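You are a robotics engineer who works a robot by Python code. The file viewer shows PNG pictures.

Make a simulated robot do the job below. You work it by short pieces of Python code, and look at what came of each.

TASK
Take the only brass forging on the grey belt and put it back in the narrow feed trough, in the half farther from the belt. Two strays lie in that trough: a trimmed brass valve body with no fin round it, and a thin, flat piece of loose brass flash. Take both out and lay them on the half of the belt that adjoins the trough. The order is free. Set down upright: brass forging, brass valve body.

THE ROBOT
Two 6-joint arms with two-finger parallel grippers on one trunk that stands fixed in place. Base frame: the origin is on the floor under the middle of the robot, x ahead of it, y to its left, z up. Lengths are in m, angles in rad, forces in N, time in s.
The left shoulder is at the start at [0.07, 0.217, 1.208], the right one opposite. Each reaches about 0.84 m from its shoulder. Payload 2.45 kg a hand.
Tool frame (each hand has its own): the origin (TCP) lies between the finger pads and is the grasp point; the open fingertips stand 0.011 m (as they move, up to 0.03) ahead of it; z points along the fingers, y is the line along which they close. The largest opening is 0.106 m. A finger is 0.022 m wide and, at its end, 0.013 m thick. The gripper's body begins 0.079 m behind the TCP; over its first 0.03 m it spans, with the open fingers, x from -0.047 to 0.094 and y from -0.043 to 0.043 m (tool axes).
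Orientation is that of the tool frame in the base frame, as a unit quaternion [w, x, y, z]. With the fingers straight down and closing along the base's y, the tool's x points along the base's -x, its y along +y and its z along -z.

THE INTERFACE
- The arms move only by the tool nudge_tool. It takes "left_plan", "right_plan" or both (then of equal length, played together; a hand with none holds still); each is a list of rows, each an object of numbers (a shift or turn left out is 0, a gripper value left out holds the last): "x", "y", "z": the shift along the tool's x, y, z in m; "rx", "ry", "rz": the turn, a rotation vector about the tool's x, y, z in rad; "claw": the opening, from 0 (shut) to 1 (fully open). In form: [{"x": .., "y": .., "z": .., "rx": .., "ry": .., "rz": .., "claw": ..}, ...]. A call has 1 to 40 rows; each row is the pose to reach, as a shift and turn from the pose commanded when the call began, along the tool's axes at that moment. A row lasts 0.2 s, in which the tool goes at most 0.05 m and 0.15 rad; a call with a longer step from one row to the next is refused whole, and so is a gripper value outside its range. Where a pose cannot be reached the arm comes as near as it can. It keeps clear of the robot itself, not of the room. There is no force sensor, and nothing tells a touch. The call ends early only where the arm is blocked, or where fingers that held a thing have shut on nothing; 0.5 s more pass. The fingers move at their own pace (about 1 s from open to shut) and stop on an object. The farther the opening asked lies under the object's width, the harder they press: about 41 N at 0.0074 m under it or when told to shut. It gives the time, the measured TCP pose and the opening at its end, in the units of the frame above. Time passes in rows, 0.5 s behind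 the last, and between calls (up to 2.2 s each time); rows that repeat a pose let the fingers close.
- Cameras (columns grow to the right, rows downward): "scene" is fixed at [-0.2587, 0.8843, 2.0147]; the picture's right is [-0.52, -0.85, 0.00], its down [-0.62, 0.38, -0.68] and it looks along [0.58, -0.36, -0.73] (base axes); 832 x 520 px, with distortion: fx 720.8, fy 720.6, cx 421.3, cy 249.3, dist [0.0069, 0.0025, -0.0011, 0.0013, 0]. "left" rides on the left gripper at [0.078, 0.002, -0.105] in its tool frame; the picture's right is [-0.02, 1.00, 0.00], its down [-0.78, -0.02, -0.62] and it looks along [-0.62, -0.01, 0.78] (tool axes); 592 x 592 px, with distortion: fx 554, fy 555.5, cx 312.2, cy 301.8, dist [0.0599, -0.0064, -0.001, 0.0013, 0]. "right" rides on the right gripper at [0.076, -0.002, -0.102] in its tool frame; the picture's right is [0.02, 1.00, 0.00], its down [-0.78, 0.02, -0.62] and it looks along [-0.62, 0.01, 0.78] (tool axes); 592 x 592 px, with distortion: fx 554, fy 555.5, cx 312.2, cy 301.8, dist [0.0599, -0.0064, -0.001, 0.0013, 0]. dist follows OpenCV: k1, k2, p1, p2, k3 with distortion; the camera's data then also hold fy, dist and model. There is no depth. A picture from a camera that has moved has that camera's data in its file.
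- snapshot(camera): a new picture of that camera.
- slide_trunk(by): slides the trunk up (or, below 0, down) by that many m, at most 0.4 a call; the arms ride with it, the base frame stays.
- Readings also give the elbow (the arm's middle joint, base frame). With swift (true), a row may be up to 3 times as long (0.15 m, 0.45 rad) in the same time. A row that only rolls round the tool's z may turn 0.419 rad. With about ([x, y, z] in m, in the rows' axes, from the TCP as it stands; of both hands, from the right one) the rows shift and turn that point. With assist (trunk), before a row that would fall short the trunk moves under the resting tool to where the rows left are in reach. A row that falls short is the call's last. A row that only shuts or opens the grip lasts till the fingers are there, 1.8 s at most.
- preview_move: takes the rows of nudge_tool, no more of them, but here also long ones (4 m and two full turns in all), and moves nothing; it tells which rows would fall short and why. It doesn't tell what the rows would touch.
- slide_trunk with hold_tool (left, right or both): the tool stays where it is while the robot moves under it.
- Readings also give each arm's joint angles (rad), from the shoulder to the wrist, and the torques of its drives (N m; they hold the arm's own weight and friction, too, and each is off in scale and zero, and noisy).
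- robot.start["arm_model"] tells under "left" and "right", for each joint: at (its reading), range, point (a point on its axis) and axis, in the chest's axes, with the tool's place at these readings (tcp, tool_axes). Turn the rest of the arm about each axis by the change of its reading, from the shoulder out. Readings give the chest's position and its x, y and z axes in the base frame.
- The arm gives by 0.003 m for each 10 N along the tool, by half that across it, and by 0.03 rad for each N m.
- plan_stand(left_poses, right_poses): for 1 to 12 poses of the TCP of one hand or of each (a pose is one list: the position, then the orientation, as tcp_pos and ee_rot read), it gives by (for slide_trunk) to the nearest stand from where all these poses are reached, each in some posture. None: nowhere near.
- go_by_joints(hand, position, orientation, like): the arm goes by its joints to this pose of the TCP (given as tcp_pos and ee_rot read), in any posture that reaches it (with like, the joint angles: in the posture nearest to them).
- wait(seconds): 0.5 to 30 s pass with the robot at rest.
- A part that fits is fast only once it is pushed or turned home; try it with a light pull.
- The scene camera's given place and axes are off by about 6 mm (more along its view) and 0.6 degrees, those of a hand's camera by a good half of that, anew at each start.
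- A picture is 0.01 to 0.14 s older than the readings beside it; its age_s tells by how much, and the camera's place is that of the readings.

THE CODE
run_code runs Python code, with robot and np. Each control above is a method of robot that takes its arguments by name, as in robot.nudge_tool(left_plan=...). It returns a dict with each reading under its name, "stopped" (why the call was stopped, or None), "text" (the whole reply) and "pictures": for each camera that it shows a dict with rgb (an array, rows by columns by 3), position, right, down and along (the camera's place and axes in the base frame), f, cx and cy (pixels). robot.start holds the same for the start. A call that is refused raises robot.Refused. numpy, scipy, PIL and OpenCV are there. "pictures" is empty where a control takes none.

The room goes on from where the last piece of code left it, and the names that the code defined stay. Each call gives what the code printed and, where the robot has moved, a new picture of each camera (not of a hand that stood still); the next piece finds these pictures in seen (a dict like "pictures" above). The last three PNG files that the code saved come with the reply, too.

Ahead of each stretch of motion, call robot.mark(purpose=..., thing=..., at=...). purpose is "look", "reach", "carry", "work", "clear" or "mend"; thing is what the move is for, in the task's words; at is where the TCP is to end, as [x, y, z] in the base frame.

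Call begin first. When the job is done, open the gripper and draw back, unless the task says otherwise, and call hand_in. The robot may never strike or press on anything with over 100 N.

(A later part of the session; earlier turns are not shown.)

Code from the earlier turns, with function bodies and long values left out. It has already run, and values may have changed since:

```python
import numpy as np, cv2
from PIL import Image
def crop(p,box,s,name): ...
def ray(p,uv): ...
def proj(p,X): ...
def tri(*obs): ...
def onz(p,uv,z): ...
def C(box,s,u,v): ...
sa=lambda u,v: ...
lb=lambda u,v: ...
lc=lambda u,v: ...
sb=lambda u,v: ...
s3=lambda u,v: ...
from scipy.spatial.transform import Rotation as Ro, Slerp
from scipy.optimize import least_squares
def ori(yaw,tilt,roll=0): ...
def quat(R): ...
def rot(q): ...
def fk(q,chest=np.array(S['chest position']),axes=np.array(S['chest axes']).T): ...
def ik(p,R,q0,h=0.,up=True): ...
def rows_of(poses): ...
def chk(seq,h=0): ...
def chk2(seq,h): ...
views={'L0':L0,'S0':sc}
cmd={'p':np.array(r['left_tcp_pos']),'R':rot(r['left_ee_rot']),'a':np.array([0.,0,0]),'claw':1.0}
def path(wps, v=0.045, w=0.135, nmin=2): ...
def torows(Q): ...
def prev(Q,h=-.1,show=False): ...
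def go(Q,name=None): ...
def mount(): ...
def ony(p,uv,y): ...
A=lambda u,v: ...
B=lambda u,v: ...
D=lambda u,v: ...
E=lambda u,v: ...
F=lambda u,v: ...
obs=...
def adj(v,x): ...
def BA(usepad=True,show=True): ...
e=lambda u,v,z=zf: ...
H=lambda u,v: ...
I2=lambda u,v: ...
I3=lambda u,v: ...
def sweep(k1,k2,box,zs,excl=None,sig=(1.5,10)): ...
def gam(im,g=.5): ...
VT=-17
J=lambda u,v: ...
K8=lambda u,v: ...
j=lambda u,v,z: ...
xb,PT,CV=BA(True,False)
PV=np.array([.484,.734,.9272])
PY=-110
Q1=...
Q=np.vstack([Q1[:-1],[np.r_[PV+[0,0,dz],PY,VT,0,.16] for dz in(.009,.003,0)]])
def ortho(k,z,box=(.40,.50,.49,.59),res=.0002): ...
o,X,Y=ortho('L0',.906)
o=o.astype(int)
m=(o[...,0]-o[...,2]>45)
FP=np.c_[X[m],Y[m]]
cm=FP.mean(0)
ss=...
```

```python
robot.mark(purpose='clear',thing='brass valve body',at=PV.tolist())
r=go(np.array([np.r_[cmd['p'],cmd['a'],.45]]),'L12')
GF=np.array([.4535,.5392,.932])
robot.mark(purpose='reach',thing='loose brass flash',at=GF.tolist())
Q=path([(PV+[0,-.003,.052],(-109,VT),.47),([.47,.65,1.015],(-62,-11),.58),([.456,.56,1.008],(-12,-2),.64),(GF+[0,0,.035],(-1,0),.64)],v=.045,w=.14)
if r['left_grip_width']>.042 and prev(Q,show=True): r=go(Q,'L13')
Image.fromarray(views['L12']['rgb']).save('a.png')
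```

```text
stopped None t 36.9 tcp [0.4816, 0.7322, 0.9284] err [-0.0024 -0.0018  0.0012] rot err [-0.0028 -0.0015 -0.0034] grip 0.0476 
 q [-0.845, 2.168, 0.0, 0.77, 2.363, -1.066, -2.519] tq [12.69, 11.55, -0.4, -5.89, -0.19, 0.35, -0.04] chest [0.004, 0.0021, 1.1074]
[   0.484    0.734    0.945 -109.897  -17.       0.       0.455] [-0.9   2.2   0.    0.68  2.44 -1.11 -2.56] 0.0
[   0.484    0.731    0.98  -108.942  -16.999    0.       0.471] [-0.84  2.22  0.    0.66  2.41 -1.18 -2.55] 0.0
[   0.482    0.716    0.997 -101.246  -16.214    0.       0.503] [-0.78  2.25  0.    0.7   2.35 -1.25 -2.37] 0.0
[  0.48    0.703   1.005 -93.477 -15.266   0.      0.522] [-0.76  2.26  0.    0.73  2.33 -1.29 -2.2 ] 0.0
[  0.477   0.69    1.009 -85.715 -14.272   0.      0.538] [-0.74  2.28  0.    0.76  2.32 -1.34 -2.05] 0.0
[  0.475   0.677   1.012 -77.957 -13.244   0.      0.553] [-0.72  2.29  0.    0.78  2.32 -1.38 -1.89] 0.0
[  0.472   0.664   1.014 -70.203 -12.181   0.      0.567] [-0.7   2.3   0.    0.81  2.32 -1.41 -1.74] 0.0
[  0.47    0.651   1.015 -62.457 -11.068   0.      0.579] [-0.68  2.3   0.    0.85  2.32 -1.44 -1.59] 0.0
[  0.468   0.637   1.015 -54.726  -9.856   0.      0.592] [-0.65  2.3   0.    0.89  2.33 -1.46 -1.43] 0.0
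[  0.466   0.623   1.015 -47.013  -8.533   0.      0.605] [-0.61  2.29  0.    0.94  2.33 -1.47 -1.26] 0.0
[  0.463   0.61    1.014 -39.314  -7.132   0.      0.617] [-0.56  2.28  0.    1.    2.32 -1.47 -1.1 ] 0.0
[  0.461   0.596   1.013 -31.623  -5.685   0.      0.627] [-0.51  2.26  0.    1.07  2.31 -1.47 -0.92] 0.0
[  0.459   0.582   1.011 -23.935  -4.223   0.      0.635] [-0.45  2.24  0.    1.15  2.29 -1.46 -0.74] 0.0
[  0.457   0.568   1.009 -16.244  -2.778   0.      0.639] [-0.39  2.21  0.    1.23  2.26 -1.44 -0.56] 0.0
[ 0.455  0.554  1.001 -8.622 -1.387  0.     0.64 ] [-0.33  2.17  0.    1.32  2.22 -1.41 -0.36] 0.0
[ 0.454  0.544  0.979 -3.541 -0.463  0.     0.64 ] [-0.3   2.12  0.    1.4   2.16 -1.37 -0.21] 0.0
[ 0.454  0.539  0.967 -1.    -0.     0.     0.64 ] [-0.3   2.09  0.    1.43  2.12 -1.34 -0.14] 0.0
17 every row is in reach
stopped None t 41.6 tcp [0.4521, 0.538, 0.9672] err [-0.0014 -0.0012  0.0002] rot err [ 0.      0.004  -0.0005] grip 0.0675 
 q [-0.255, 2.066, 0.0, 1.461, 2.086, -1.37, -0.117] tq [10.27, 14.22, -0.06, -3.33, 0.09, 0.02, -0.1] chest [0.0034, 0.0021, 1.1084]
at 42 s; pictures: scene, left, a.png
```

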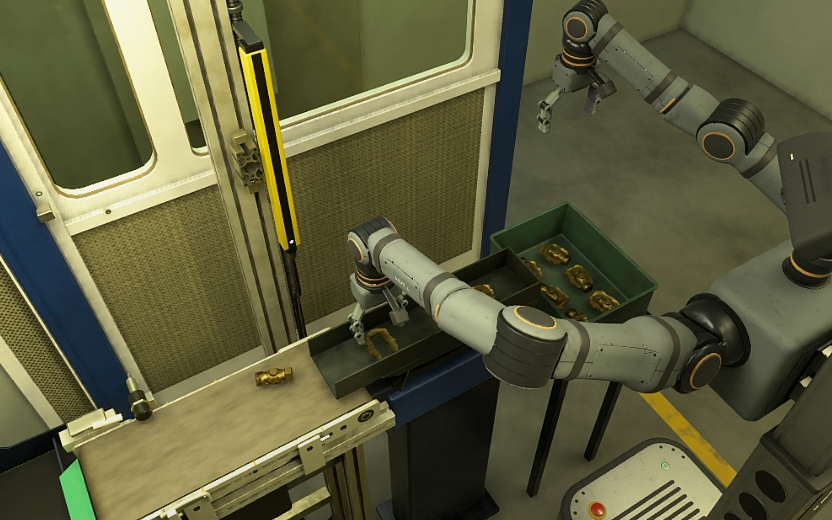

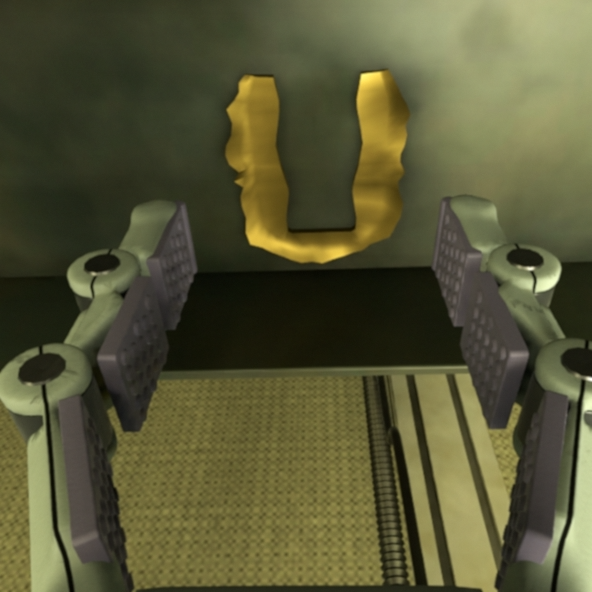

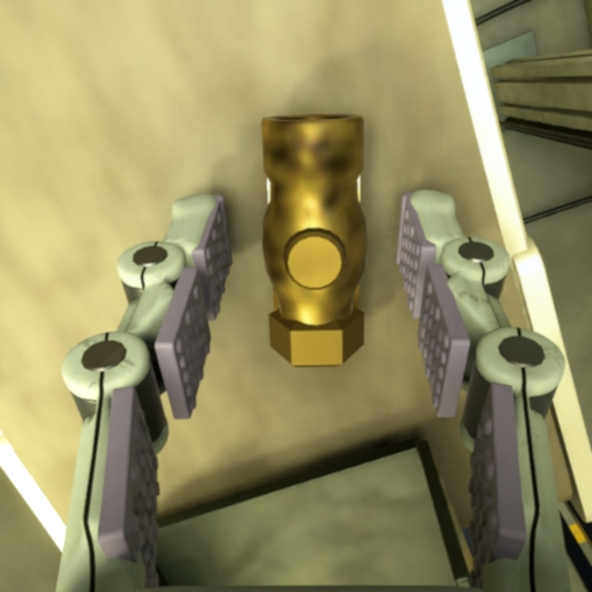

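```python
crop(views['L13'],(160,55,470,290),4.5,'a.png')
obs['f_tipin'].append(('L13',(273.5,76.5)));obs['f_in-'].append(('L13',(287.5,232)));obs['f_in+'].append(('L13',(355.5,230)));obs['f_b1'].append(('L13',(226,110)));obs['f_bump'].append(('L13',(405,171)));obs['f_end'].append(('L13',(321,263.5)));obs['f_out-'].append(('L13',(249,244)))
xb,PT,CV=BA(True,False)
for n in obs:
    if n[:2]=='f_': print(n,PT[n].round(4),[round(float(np.linalg.norm(proj(CV[k],PT[n])[0]-uv)),1) for k,uv in obs[n]])
for z in(.900,.902,.904,.906):
    print(z,onz(CV['L13'],(240,271.5),z),onz(CV['L8'],(560,308),z),onz(CV['L1'],(500,250),z),onz(CV['L10'],(570,489),z))
for q,s in[((186,204),-1),((197.5,271),-1),((442,198),1),((432,267),1)]: print(ony(CV['T'],q,s*.034))
print(sweep('L10','L13',(.43,.46,.533,.547),np.arange(.89,.915,.0005),sig=(1,5)),sweep('L8','L13',(.42,.44,.486,.504),np.arange(.89,.915,.0005),sig=(1,6)))
```

```text
cost 44.9 hand [-0.0009 -0.0013 -0.0001 -0.0005  0.0012 -0.0016] scene [-0.      0.0018 -0.009  -0.005  -0.0005 -0.0042] pad [ 0.0107  0.0113 -0.0152  0.0532]
f_tipin [0.4209 0.5284 0.9034] [0.3, 0.4, 0.2, 0.3, 0.1, 0.2]
f_in- [0.4725 0.5292 0.9043] [0.4, 0.4, 0.6, 0.3, 0.3]
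f_out- [0.4762 0.5152 0.9056] [0.4, 0.1, 0.1, 0.1]
f_in+ [0.4725 0.5527 0.9041] [0.5, 0.3, 0.6, 0.9]
f_tip+ [0.4204 0.5572 0.9034] [0.4, 0.3, 0.1]
f_bump [0.4521 0.5687 0.9037] [0.2, 0.4, 0.1, 0.8, 0.9]
f_tip- [0.4207 0.5247 0.9026] [0.2, 0.3, 0.2]
f_b1 [0.4294 0.5135 0.9053] [0.1, 0.3, 0.3, 0.1]
f_b2 [0.4423 0.5109 0.9079] [0.0, 0.1, 0.0]
f_end [0.4852 0.5404 0.906 ] [0.2, 0.4, 0.2, 0.2]
0.9 [0.4917 0.5096 0.9   ] [0.492  0.5405 0.9   ] [0.4924 0.5345 0.9   ] [0.4923 0.5865 0.9   ]
0.902 [0.4903 0.51   0.902 ] [0.4911 0.5396 0.902 ] [0.491  0.5337 0.902 ] [0.4911 0.5849 0.902 ]
0.904 [0.489  0.5104 0.904 ] [0.4903 0.5386 0.904 ] [0.4897 0.533  0.904 ] [0.4899 0.5833 0.904 ]
0.906 [0.4876 0.5107 0.906 ] [0.4895 0.5377 0.906 ] [0.4884 0.5322 0.906 ] [0.4888 0.5816 0.906 ]
[ 0.0087 -0.034   0.0287]
[-0.0127 -0.034   0.028 ]
[0.0102 0.034  0.0267]
[-0.0118  0.034   0.0268]
(np.float64(0.8925), np.float64(0.412)) (np.float64(0.9055), np.float64(0.157))
at 42 s; pictures: a.png
```

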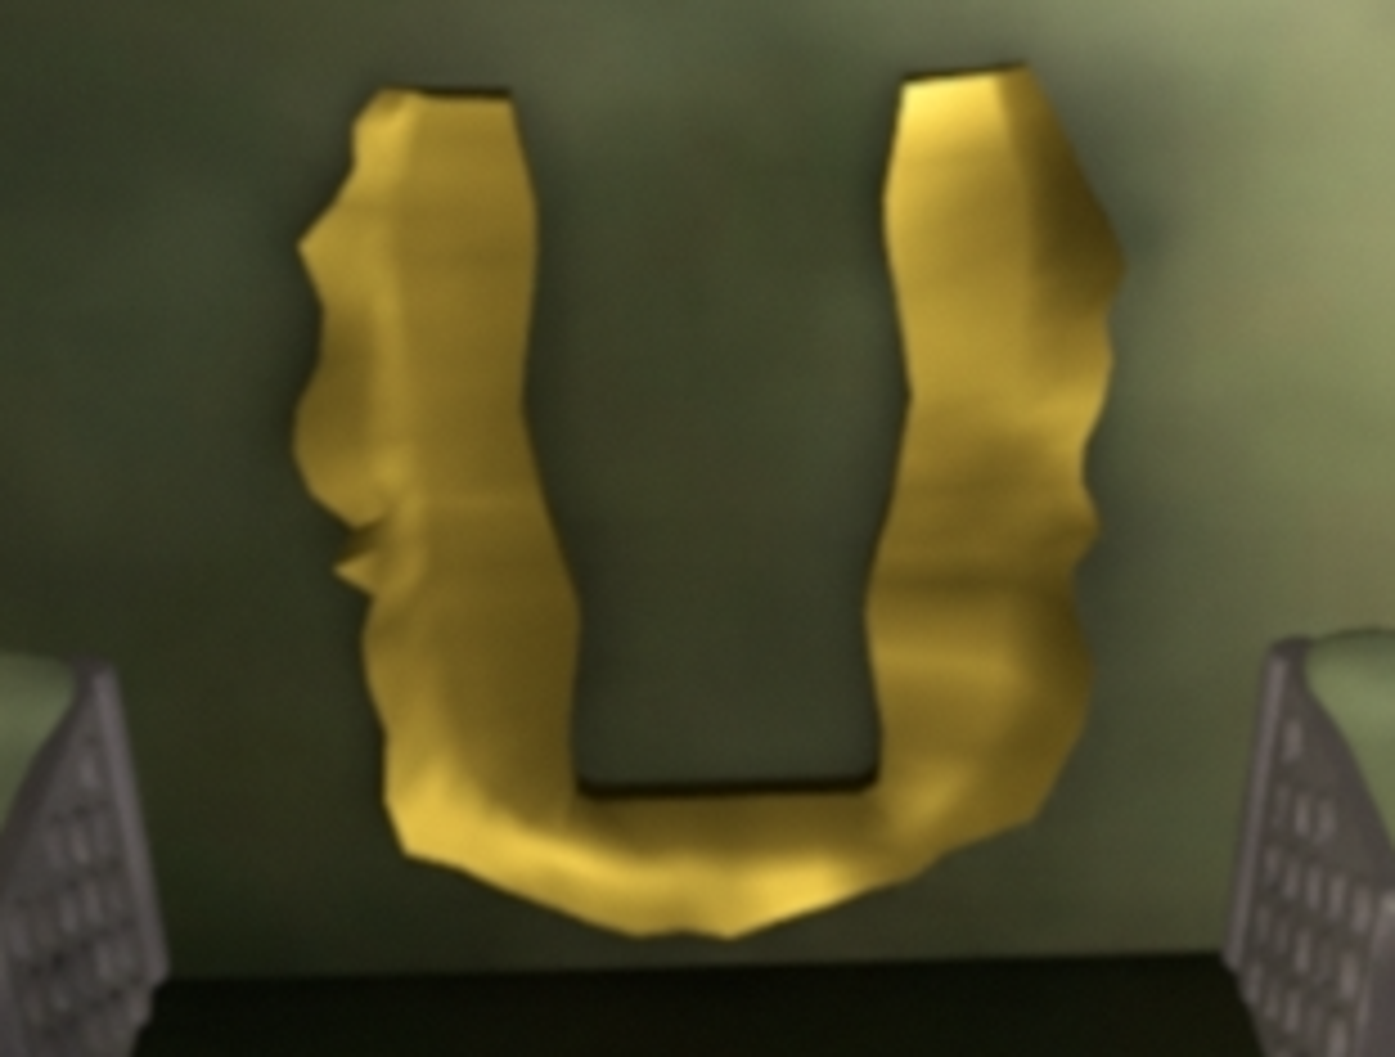

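```python
GF=np.array([.4548,.5405,.9292])
robot.mark(purpose='reach',thing='loose brass flash',at=GF.tolist())
Q=np.array([np.r_[GF+[0,0,dz],-1,0,0,.64] for dz in(.026,.012,.004,0)]+[np.r_[GF,-1,0,0,.43]])
if prev(Q): r=go(Q,'L14')
```

```text
5 every row is in reach
stopped None t 43.6 tcp [0.4535, 0.5379, 0.9335] err [-0.0013 -0.0026  0.0043] rot err [ 0.002  -0.002  -0.0025] grip 0.0555 
 q [-0.316, 2.032, 0.0, 1.471, 2.058, -1.297, -0.11] tq [8.33, 11.09, -0.06, -2.44, -0.29, -0.03, -0.05] chest [0.0028, 0.0008, 1.1065]
at 44 s; pictures: scene, left
```

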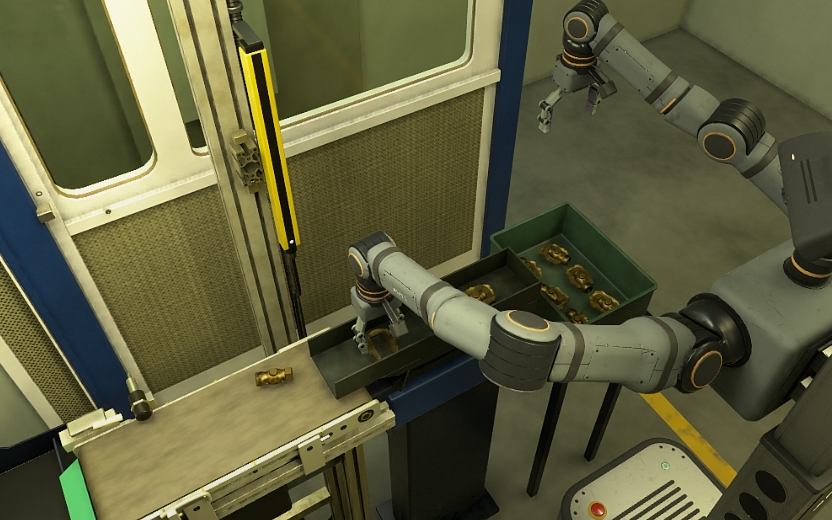

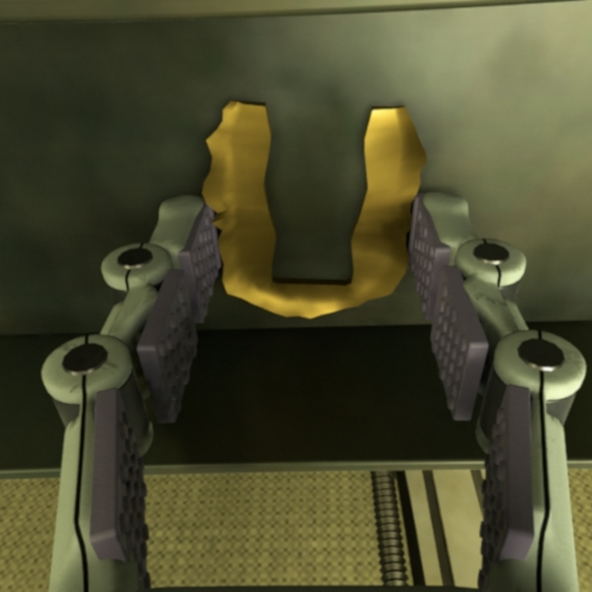

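```python
print('valve',[onz(CV['S0'],q,.905) for q in[(256,380),(293,374),(292,381)]])
PL=np.array([.413,.722,.9228])
Q1=path([([.4535,.545,.98],(0,0),None),([.435,.635,1.015],(7,0),None),(PL+[0,-.003,.062],(15,0),None),(PL+[0,0,.008],(15,0),None)],v=.035)
Q=np.vstack([Q1[:-1],[np.r_[PL+[0,0,dz],15,0,0,.43] for dz in(.009,.003,0)]])
if prev(Q,show=True):
    robot.mark(purpose='carry',thing='loose brass flash',at=PL.tolist())
    r=go(Q,'L15')
```

```text
valve [array([0.4951, 0.7714, 0.905 ]), array([0.4722, 0.709 , 0.905 ]), array([0.4595, 0.7167, 0.905 ])]
[ 0.455  0.541  0.942 -0.922  0.     0.     0.43 ] [-0.34  2.07  0.    1.44  2.11 -1.29 -0.14] 0.0
[ 0.454  0.543  0.969 -0.433  0.     0.     0.43 ] [-0.3   2.1   0.    1.42  2.13 -1.35 -0.14] 0.0
[0.451 0.559 0.995 1.333 0.    0.    0.43 ] [-0.28  2.11  0.    1.34  2.15 -1.41 -0.17] 0.0
[0.445 0.589 1.007 3.519 0.    0.    0.43 ] [-0.3   2.11  0.    1.23  2.17 -1.45 -0.23] 0.0
[0.438 0.621 1.014 5.847 0.    0.    0.43 ] [-0.35  2.11  0.    1.1   2.2  -1.48 -0.3 ] 0.0
[0.431 0.653 1.014 8.61  0.    0.    0.43 ] [-0.44  2.12  0.    0.95  2.25 -1.5  -0.37] 0.0
[ 0.422  0.684  1.007 11.637  0.     0.     0.43 ] [-0.57  2.12  0.    0.78  2.34 -1.51 -0.45] 0.0
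[ 0.414  0.713  0.993 14.476  0.     0.     0.43 ] [-0.77  2.13  0.    0.56  2.49 -1.52 -0.55] 0.0
[ 0.413  0.721  0.963 15.     0.     0.     0.43 ] [-0.87  2.12  0.    0.53  2.56 -1.48 -0.57] 0.0
[ 0.413  0.722  0.942 15.     0.     0.     0.43 ] [-0.9   2.11  0.    0.56  2.57 -1.43 -0.57] 0.0
[ 0.413  0.722  0.932 15.     0.     0.     0.43 ] [-0.91  2.1   0.    0.57  2.58 -1.41 -0.57] 0.0
[ 0.413  0.722  0.926 15.     0.     0.     0.43 ] [-0.92  2.1   0.    0.57  2.58 -1.39 -0.57] 0.0
[ 0.413  0.722  0.923 15.     0.     0.     0.43 ] [-0.93  2.1   0.    0.58  2.59 -1.39 -0.57] 0.0
13 every row is in reach
stopped None t 47.3 tcp [0.4109, 0.7217, 0.9246] err [-0.0021 -0.0003  0.0018] rot err [ 0.      0.     -0.0009] grip 0.0455 
 q [-0.831, 2.07, 0.0, 0.649, 2.492, -1.377, -0.532] tq [10.82, 11.32, 0.02, -4.14, -0.01, -0.32, -0.03] chest [0.0032, 0.0022, 1.1074]
at 47 s; pictures: scene, left
```

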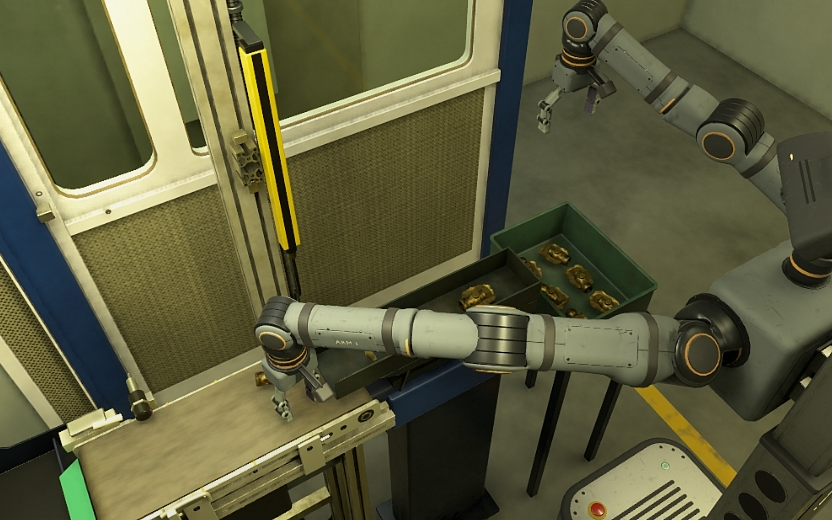

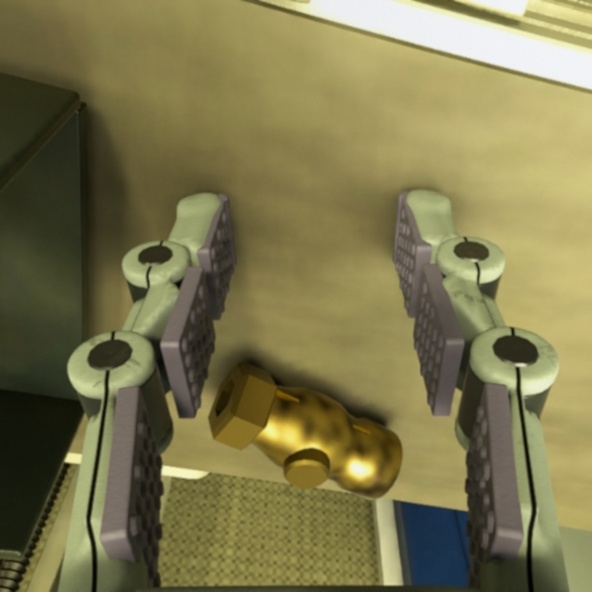

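```python
views['S15']=seen['scene']
crop(gam(views['L14']['rgb'],.7),(130,85,500,345),4,'a.png')
crop(np.vstack([views['S8']['rgb'][315:385,330:450],views['S15']['rgb'][315:385,330:450]]),(0,0,120,140),7,'b.png')
crop(np.vstack([gam(views['L14']['rgb'],.7)[180:430,30:592],views['L8']['rgb'][180:430,30:592]]),(0,0,562,500),2.5,'c.png')
```

```text
at 47 s; pictures: a.png, b.png, c.png
```

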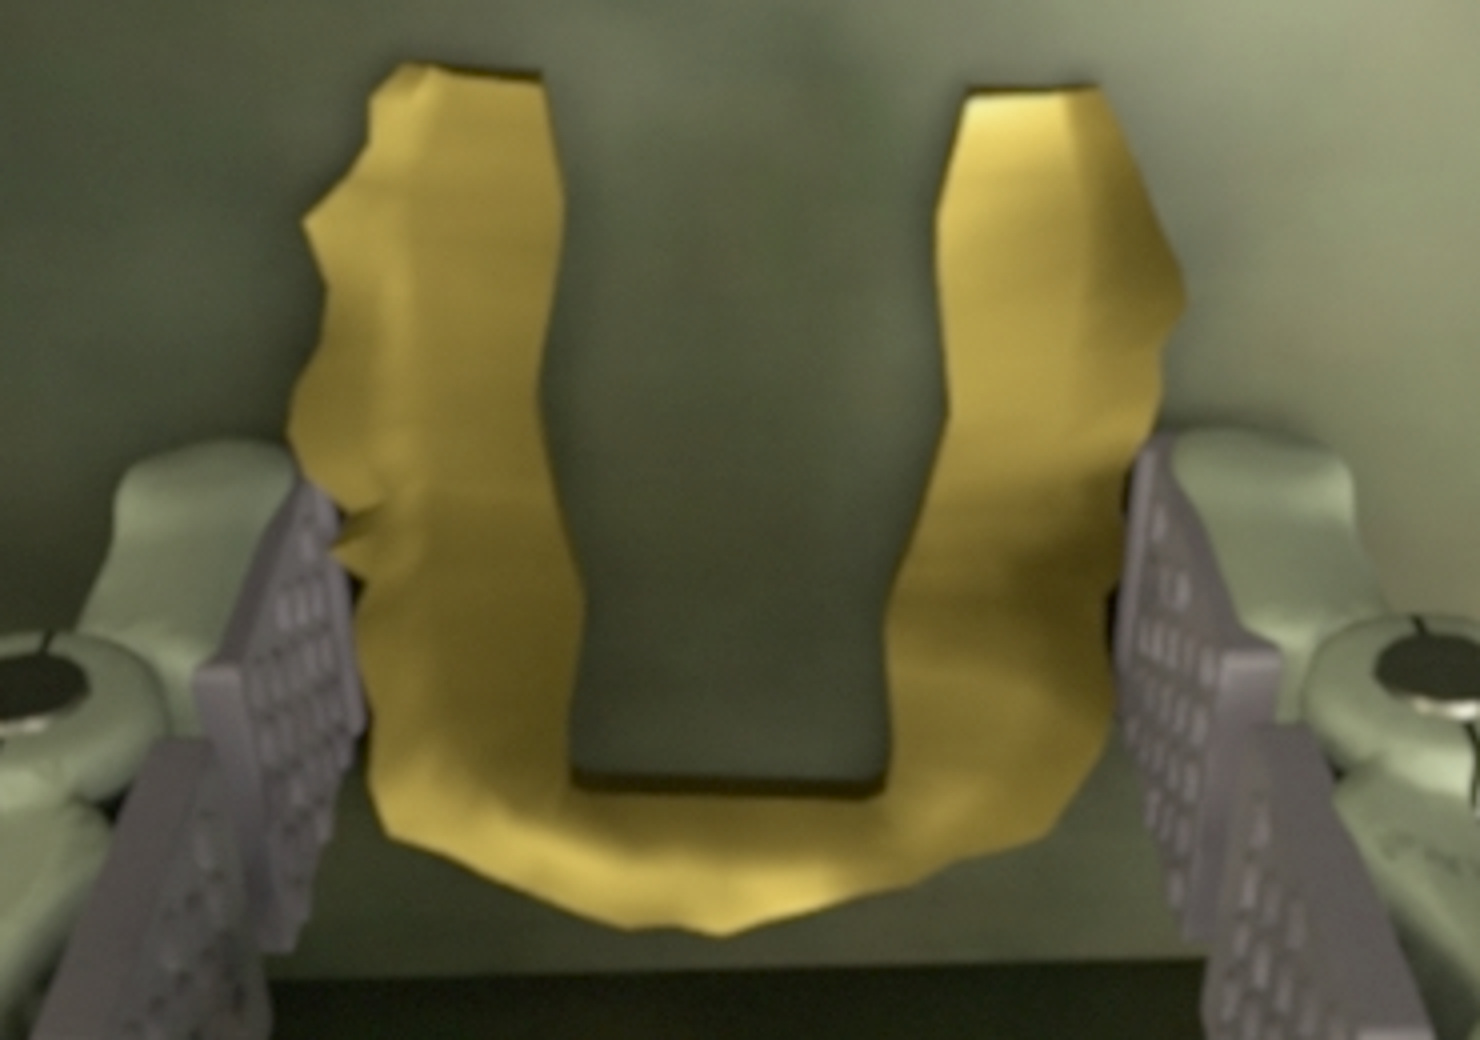

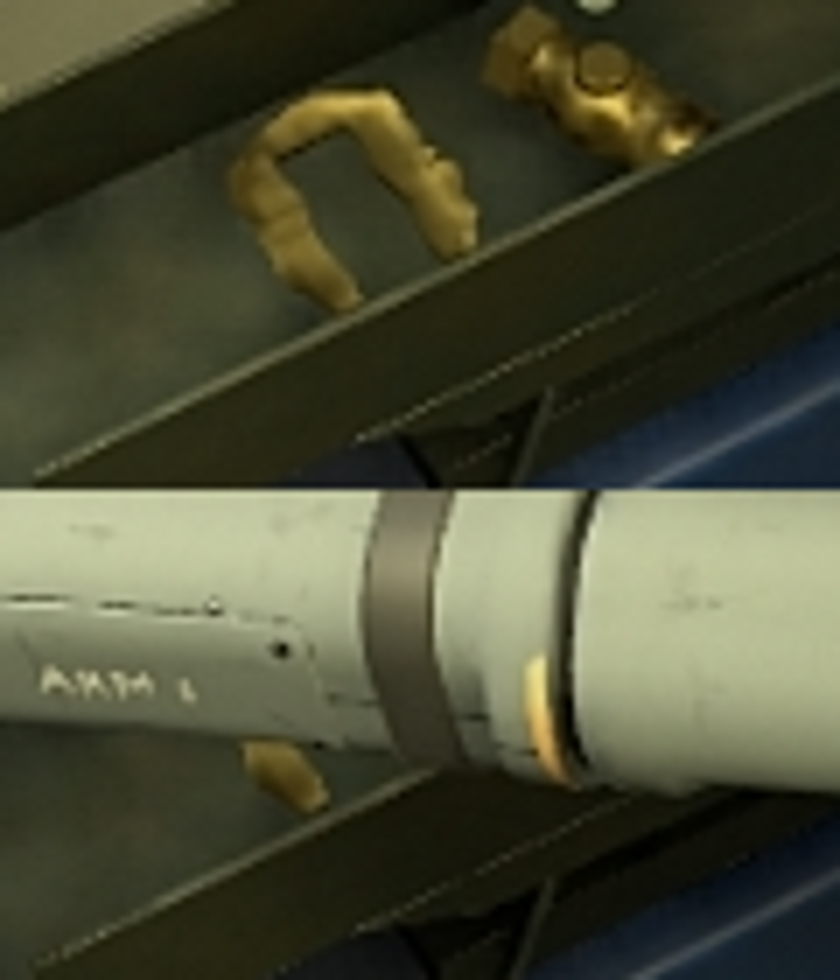

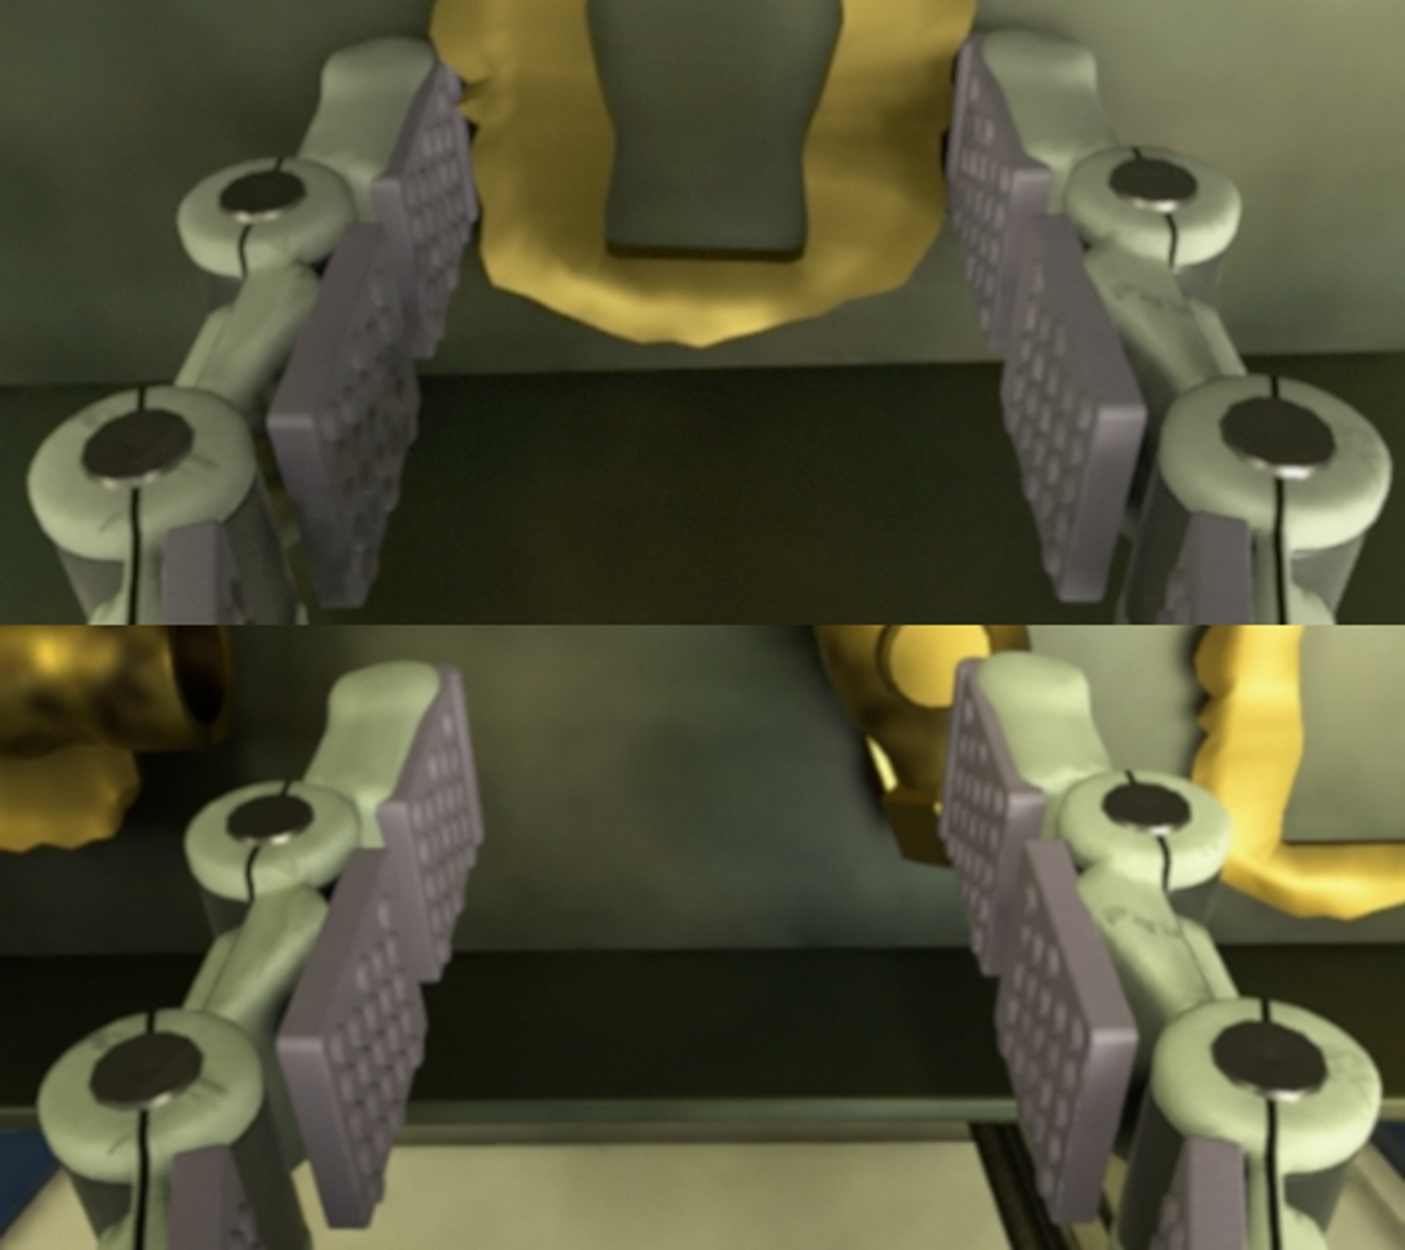

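```python
M=lambda u,v:('L13',C((160,55),4.5,u,v))
def tr(*o): 
    X,e=tri(*[(CV[k],uv) for k,uv in o]);return X,[round(float(np.linalg.norm(proj(CV[k],X)[0]-uv)),1) for k,uv in o]
print('+lobe',tr(M(1127,265),B(1099,335),D(1250,238),('L9',(583,272))))
print('+tip outer',tr(M(1030,68),B(1060,258),D(1213,147),('L9',(577,244))))
print('-spike',tr(M(334,572),B(703,491),D(751,412),J(944,792)))
print('-lobe',tr(M(294,445),B(700,432),D(753,347),J(940,665)))
print('-lobe2',tr(M(362,650),B(694,550),D(742,477),J(934,905)))
print('+lobe2',tr(M(1095,680),B(1053,555),D(1180,470),('L10',(569,418))))
ims=[]
for z in(.903,.907):
    ims.append(np.hstack([ortho(k,z,(.41,.49,.545,.58),.00012)[0] for k in('L0','L1','L9','L10','L13')]))
im=np.vstack(ims).copy();im[::83,:]=im[::83,:]//2
Image.fromarray(im).save('a.png')
crop(views['L9'],(490,225,592,345),8,'b.png')
```

```text
+lobe (array([0.4296, 0.5669, 0.9083]), [7.6, 0.4, 0.5, 6.1])
+tip outer (array([0.4204, 0.5613, 0.9032]), [1.8, 1.1, 0.6, 1.0])
-spike (array([0.4523, 0.513 , 0.9058]), [0.2, 0.2, 0.2, 0.3])
-lobe (array([0.4427, 0.5114, 0.9064]), [1.1, 0.3, 0.5, 0.4])
-lobe2 (array([0.4616, 0.5138, 0.9038]), [5.5, 1.2, 1.5, 0.8])
+lobe2 (array([0.4649, 0.5694, 0.9031]), [1.5, 0.8, 1.7, 1.8])
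at 47 s; pictures: a.png, b.png
```

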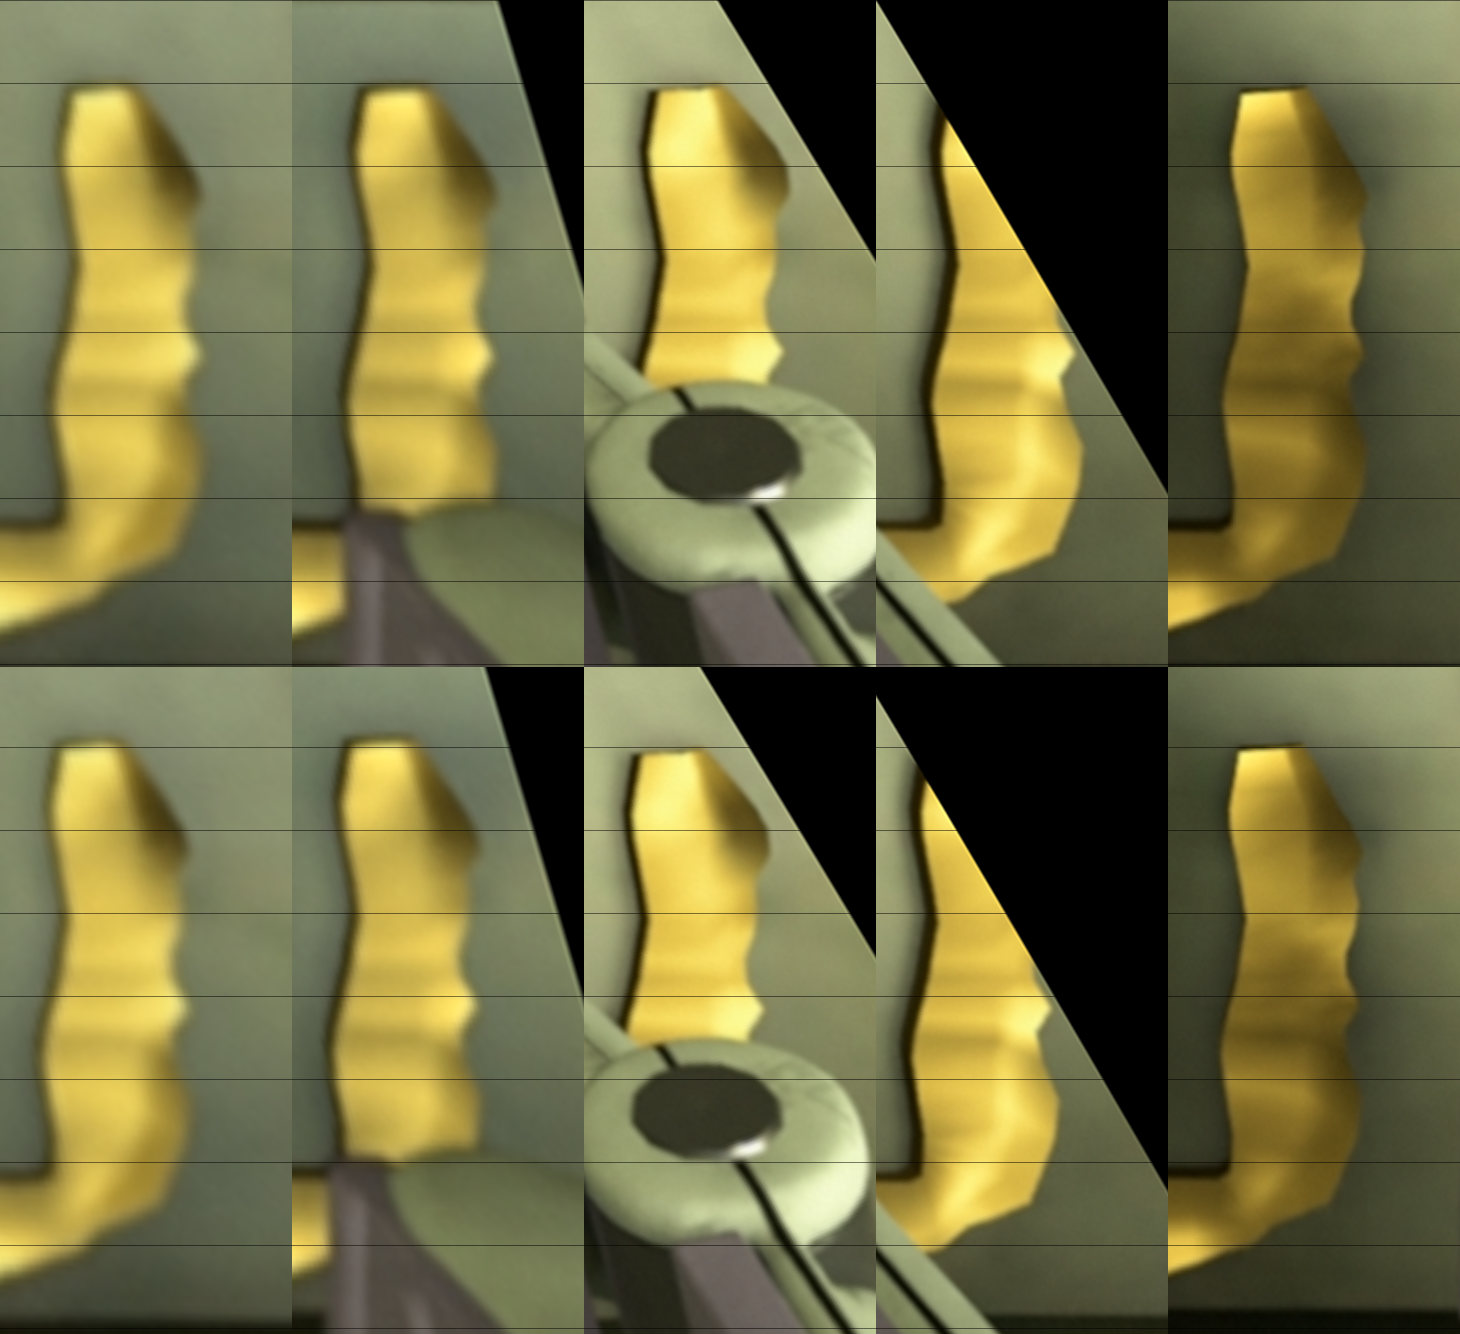

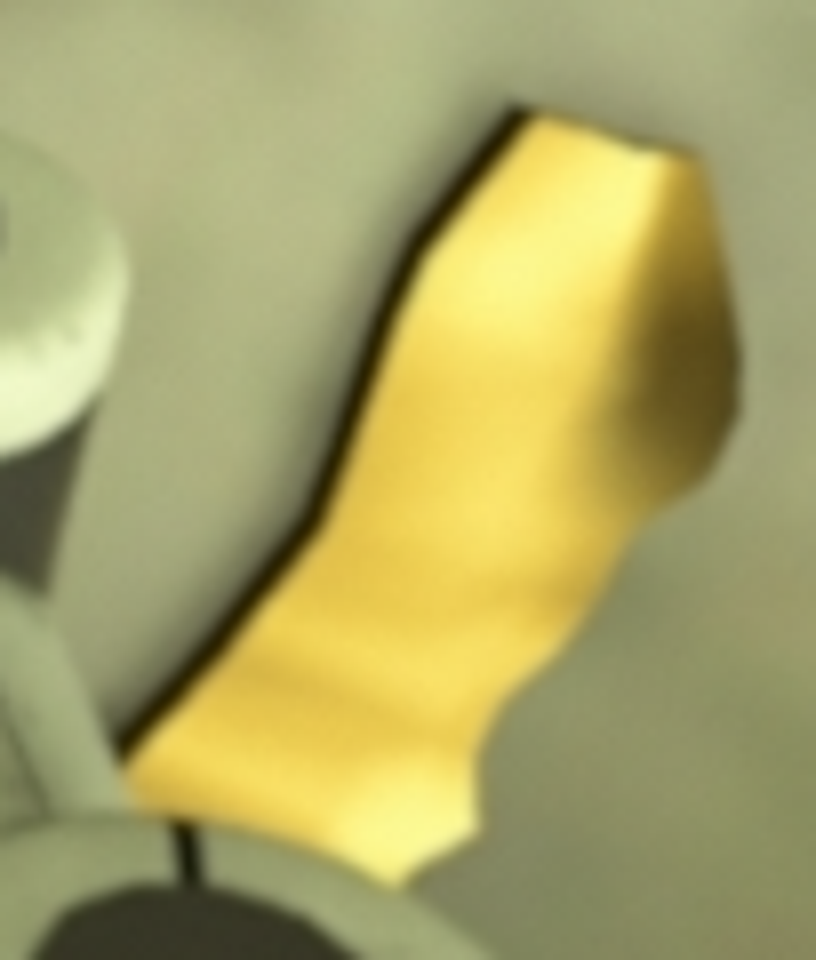

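```python
a=onz(CV['S0'],C((330,315),7,350,307),.9035);b=onz(CV['S0'],C((330,245),7,318,806),.9035);print(a,b,b-a)
# flash pose at the first grasp
N=lambda u,v:C((130,85),4,u,v)
pts={'f_tipin':N(543,86),'f_in-':N(573,791),'f_in+':N(886,798),'f_b1':N(301,221),'f_end':N(724,938),'f_out-':N(386,832)}
P3=np.array([PT[k] for k in pts]);U=np.array(list(pts.values()));c0=np.array([.4535,.5398,.904])
s=least_squares(lambda x:(proj(CV['L13'] if 0 else adj(views['L14'],xb[:6]),(P3-c0)@Ro.from_rotvec(x[3:]).as_matrix().T+c0+x[:3])-U).ravel(),np.zeros(6));print(s.x.round(4),s.fun.round(1))
GF=np.array([.4565,.547,.931])
robot.mark(purpose='mend',thing='loose brass flash',at=GF.tolist())
Q=path([(PL+[.003,-.002,.05],(13,0),.47),([.44,.65,.992],(6,0),.58),(GF+[0,0,.034],(-2,0),.66)],v=.045)
if prev(Q,show=True): r=go(Q,'L16')
```

```text
[0.4211 0.5576 0.9035] [0.423  0.5662 0.9035] [0.0019 0.0086 0.    ]
[-0.0014 -0.0021  0.0007  0.0278 -0.0017 -0.0602] [-0.3 -0.7 -0.1 -0.6  0.8 -0.   0.3  0.9 -1.1  0.4  0.3 -0. ]
[ 0.413  0.722  0.938 14.692  0.     0.     0.437] [-0.9   2.11  0.    0.56  2.57 -1.42 -0.57] 0.0
[ 0.415  0.72   0.969 13.387  0.     0.     0.463] [-0.89  2.13  0.    0.5   2.58 -1.49 -0.61] 0.0
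[0.427 0.692 0.987 9.64  0.    0.    0.527] [-0.68  2.13  0.    0.71  2.42 -1.47 -0.53] 0.0
[0.439 0.655 0.992 6.474 0.    0.    0.574] [-0.52  2.13  0.    0.92  2.31 -1.45 -0.43] 0.0
[0.447 0.618 0.99  3.264 0.    0.    0.612] [-0.42  2.12  0.    1.11  2.23 -1.42 -0.34] 0.0
[0.453 0.582 0.981 0.413 0.    0.    0.642] [-0.36  2.11  0.    1.26  2.18 -1.38 -0.26] 0.0
[ 0.456  0.558  0.971 -1.248  0.     0.     0.655] [-0.34  2.11  0.    1.35  2.16 -1.35 -0.22] 0.0
[ 0.456  0.547  0.965 -2.     0.     0.     0.66 ] [-0.33  2.1   0.    1.39  2.15 -1.33 -0.19] 0.0
8 every row is in reach
stopped None t 50.5 tcp [0.4553, 0.5474, 0.9654] err [-0.0012  0.0004  0.0004] rot err [ 0.004  -0.0021 -0.0011] grip 0.0713 
 q [-0.281, 2.075, 0.0, 1.428, 2.103, -1.356, -0.164] tq [10.4, 14.19, 0.0, -3.35, 0.1, -0.12, -0.1] chest [0.0033, 0.0018, 1.1074]
at 51 s; pictures: scene, left
```

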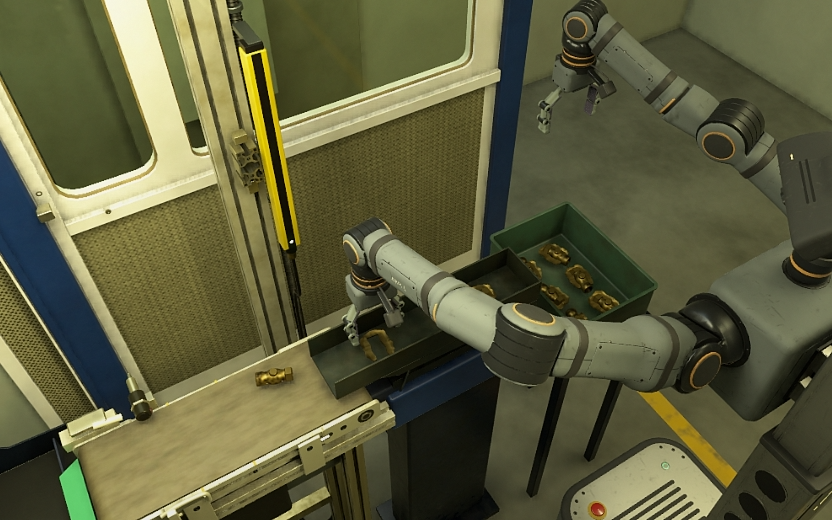

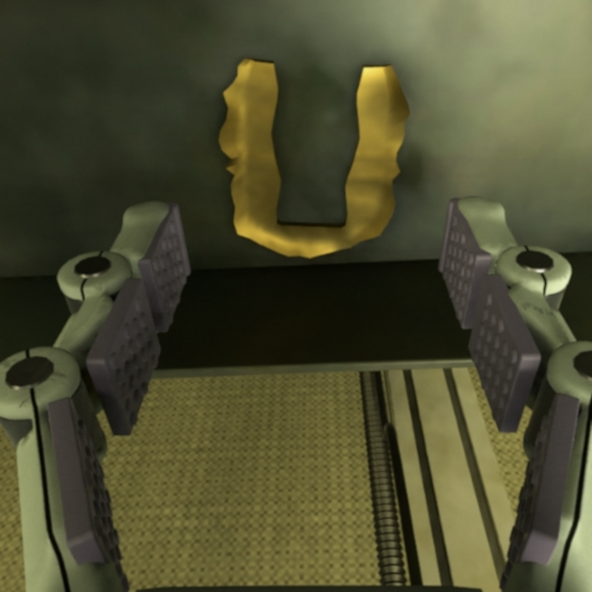

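```python
def fpose(k,pts):
    P3=np.array([PT[n] for n in pts]);U=np.array(list(pts.values()),float);v=adj(views[k],xb[:6])
    tf=lambda x,P:(P-c0)@Ro.from_rotvec([0,0,x[2]]).as_matrix().T+c0+[x[0],x[1],0]
    s=least_squares(lambda x:(proj(v,tf(x,P3))-U).ravel(),np.zeros(3));print(s.x.round(4),np.degrees(s.x[2]),s.fun.round(1));return s.x,(lambda P:tf(s.x,np.array(P)))
x,tf=fpose('L16',{'f_tipin':(274,63.5),'f_in-':(277.5,223.5),'f_in+':(346,226.5),'f_b1':(223,93.5),'f_end':(308,258),'f_out-':(237,234),'f_bump':(399.5,171)})
g=tf([.4432,.5400,.904]);FY=float(np.degrees(x[2]))-.5
GF=np.array([g[0]+.0012,g[1]+.0005,.9313]);print(GF,FY)
robot.mark(purpose='mend',thing='loose brass flash',at=GF.tolist())
p0=cmd['p'].copy()
Q=np.array([np.r_[(p0+f*(GF-p0))[:2],GF[2]+dz,-2+f*(FY+2),0,0,.66] for f,dz in((.5,.023),(.9,.011),(1,.004),(1,0))]+[np.r_[GF,FY,0,0,.52]])
if prev(Q): r=go(Q,'L17');crop(gam(views['L17']['rgb'],.7),(130,110,500,370),4,'a.png')
```

```text
[ 0.0017  0.0052 -0.0946] -5.419519448473688 [ 0.3 -0.1 -0.3  0.2 -0.5 -1.   0.   0.6  0.6  0.4 -0.2 -0.4  0.1  0.1]
[0.4461434  0.54666389 0.9313    ] -5.919519448473688
5 every row is in reach
stopped None t 52.5 tcp [0.4449, 0.5457, 0.9329] err [-0.0012 -0.001   0.0016] rot err [ 0.002  -0.0001  0.0053] grip 0.0569 
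 q [-0.264, 1.974, 0.0, 1.48, 1.991, -1.342, -0.183] tq [9.07, 13.85, -0.18, -2.23, 0.03, 0.0, 0.01] chest [0.0038, 0.0019, 1.1072]
at 53 s; pictures: scene, left, a.png
```

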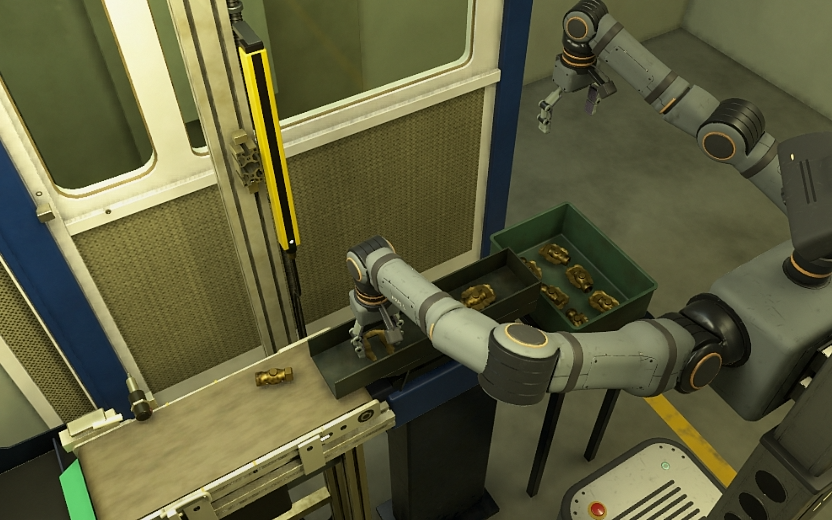

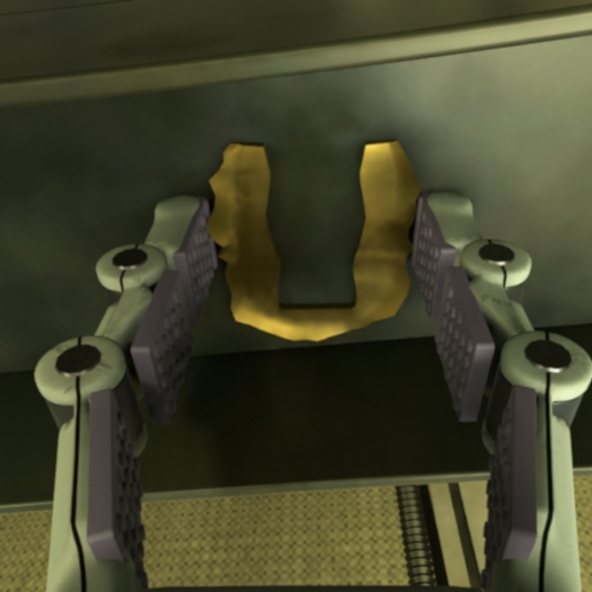

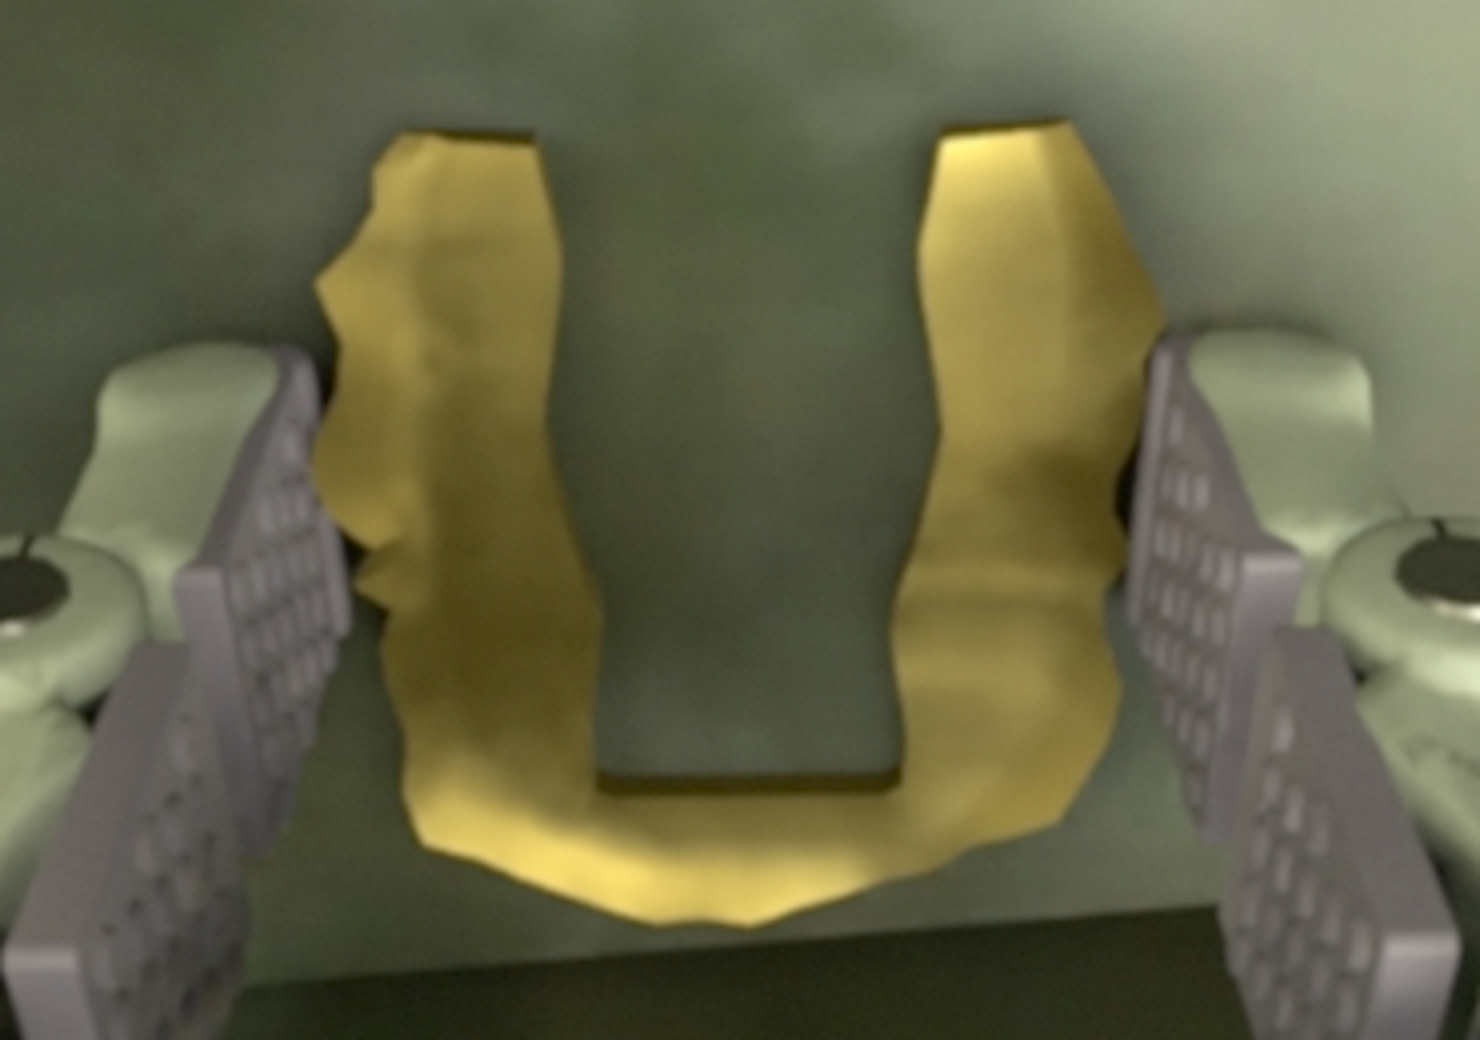

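```python
PL=np.array([.405,.722,.9228])
robot.mark(purpose='carry',thing='loose brass flash',at=PL.tolist())
Q=np.array([np.r_[GF+[dx,dy,dz],FY,0,0,.52] for dx,dy,dz in((0,0,.005),(-.001,.0005,.015),(-.004,.003,.027))])
r=go(Q,'L18')
```

```text
stopped None t 53.6 tcp [0.4406, 0.5486, 0.9586] err [-0.0015 -0.0011  0.0003] rot err [-0.0001 -0.002   0.0053] grip 0.0569 
 q [-0.183, 1.963, 0.0, 1.478, 1.977, -1.421, -0.185] tq [9.67, 15.37, -0.1, -2.82, 0.07, -0.15, -0.11] chest [0.0031, 0.0033, 1.1086]
at 54 s; pictures: scene, left
```

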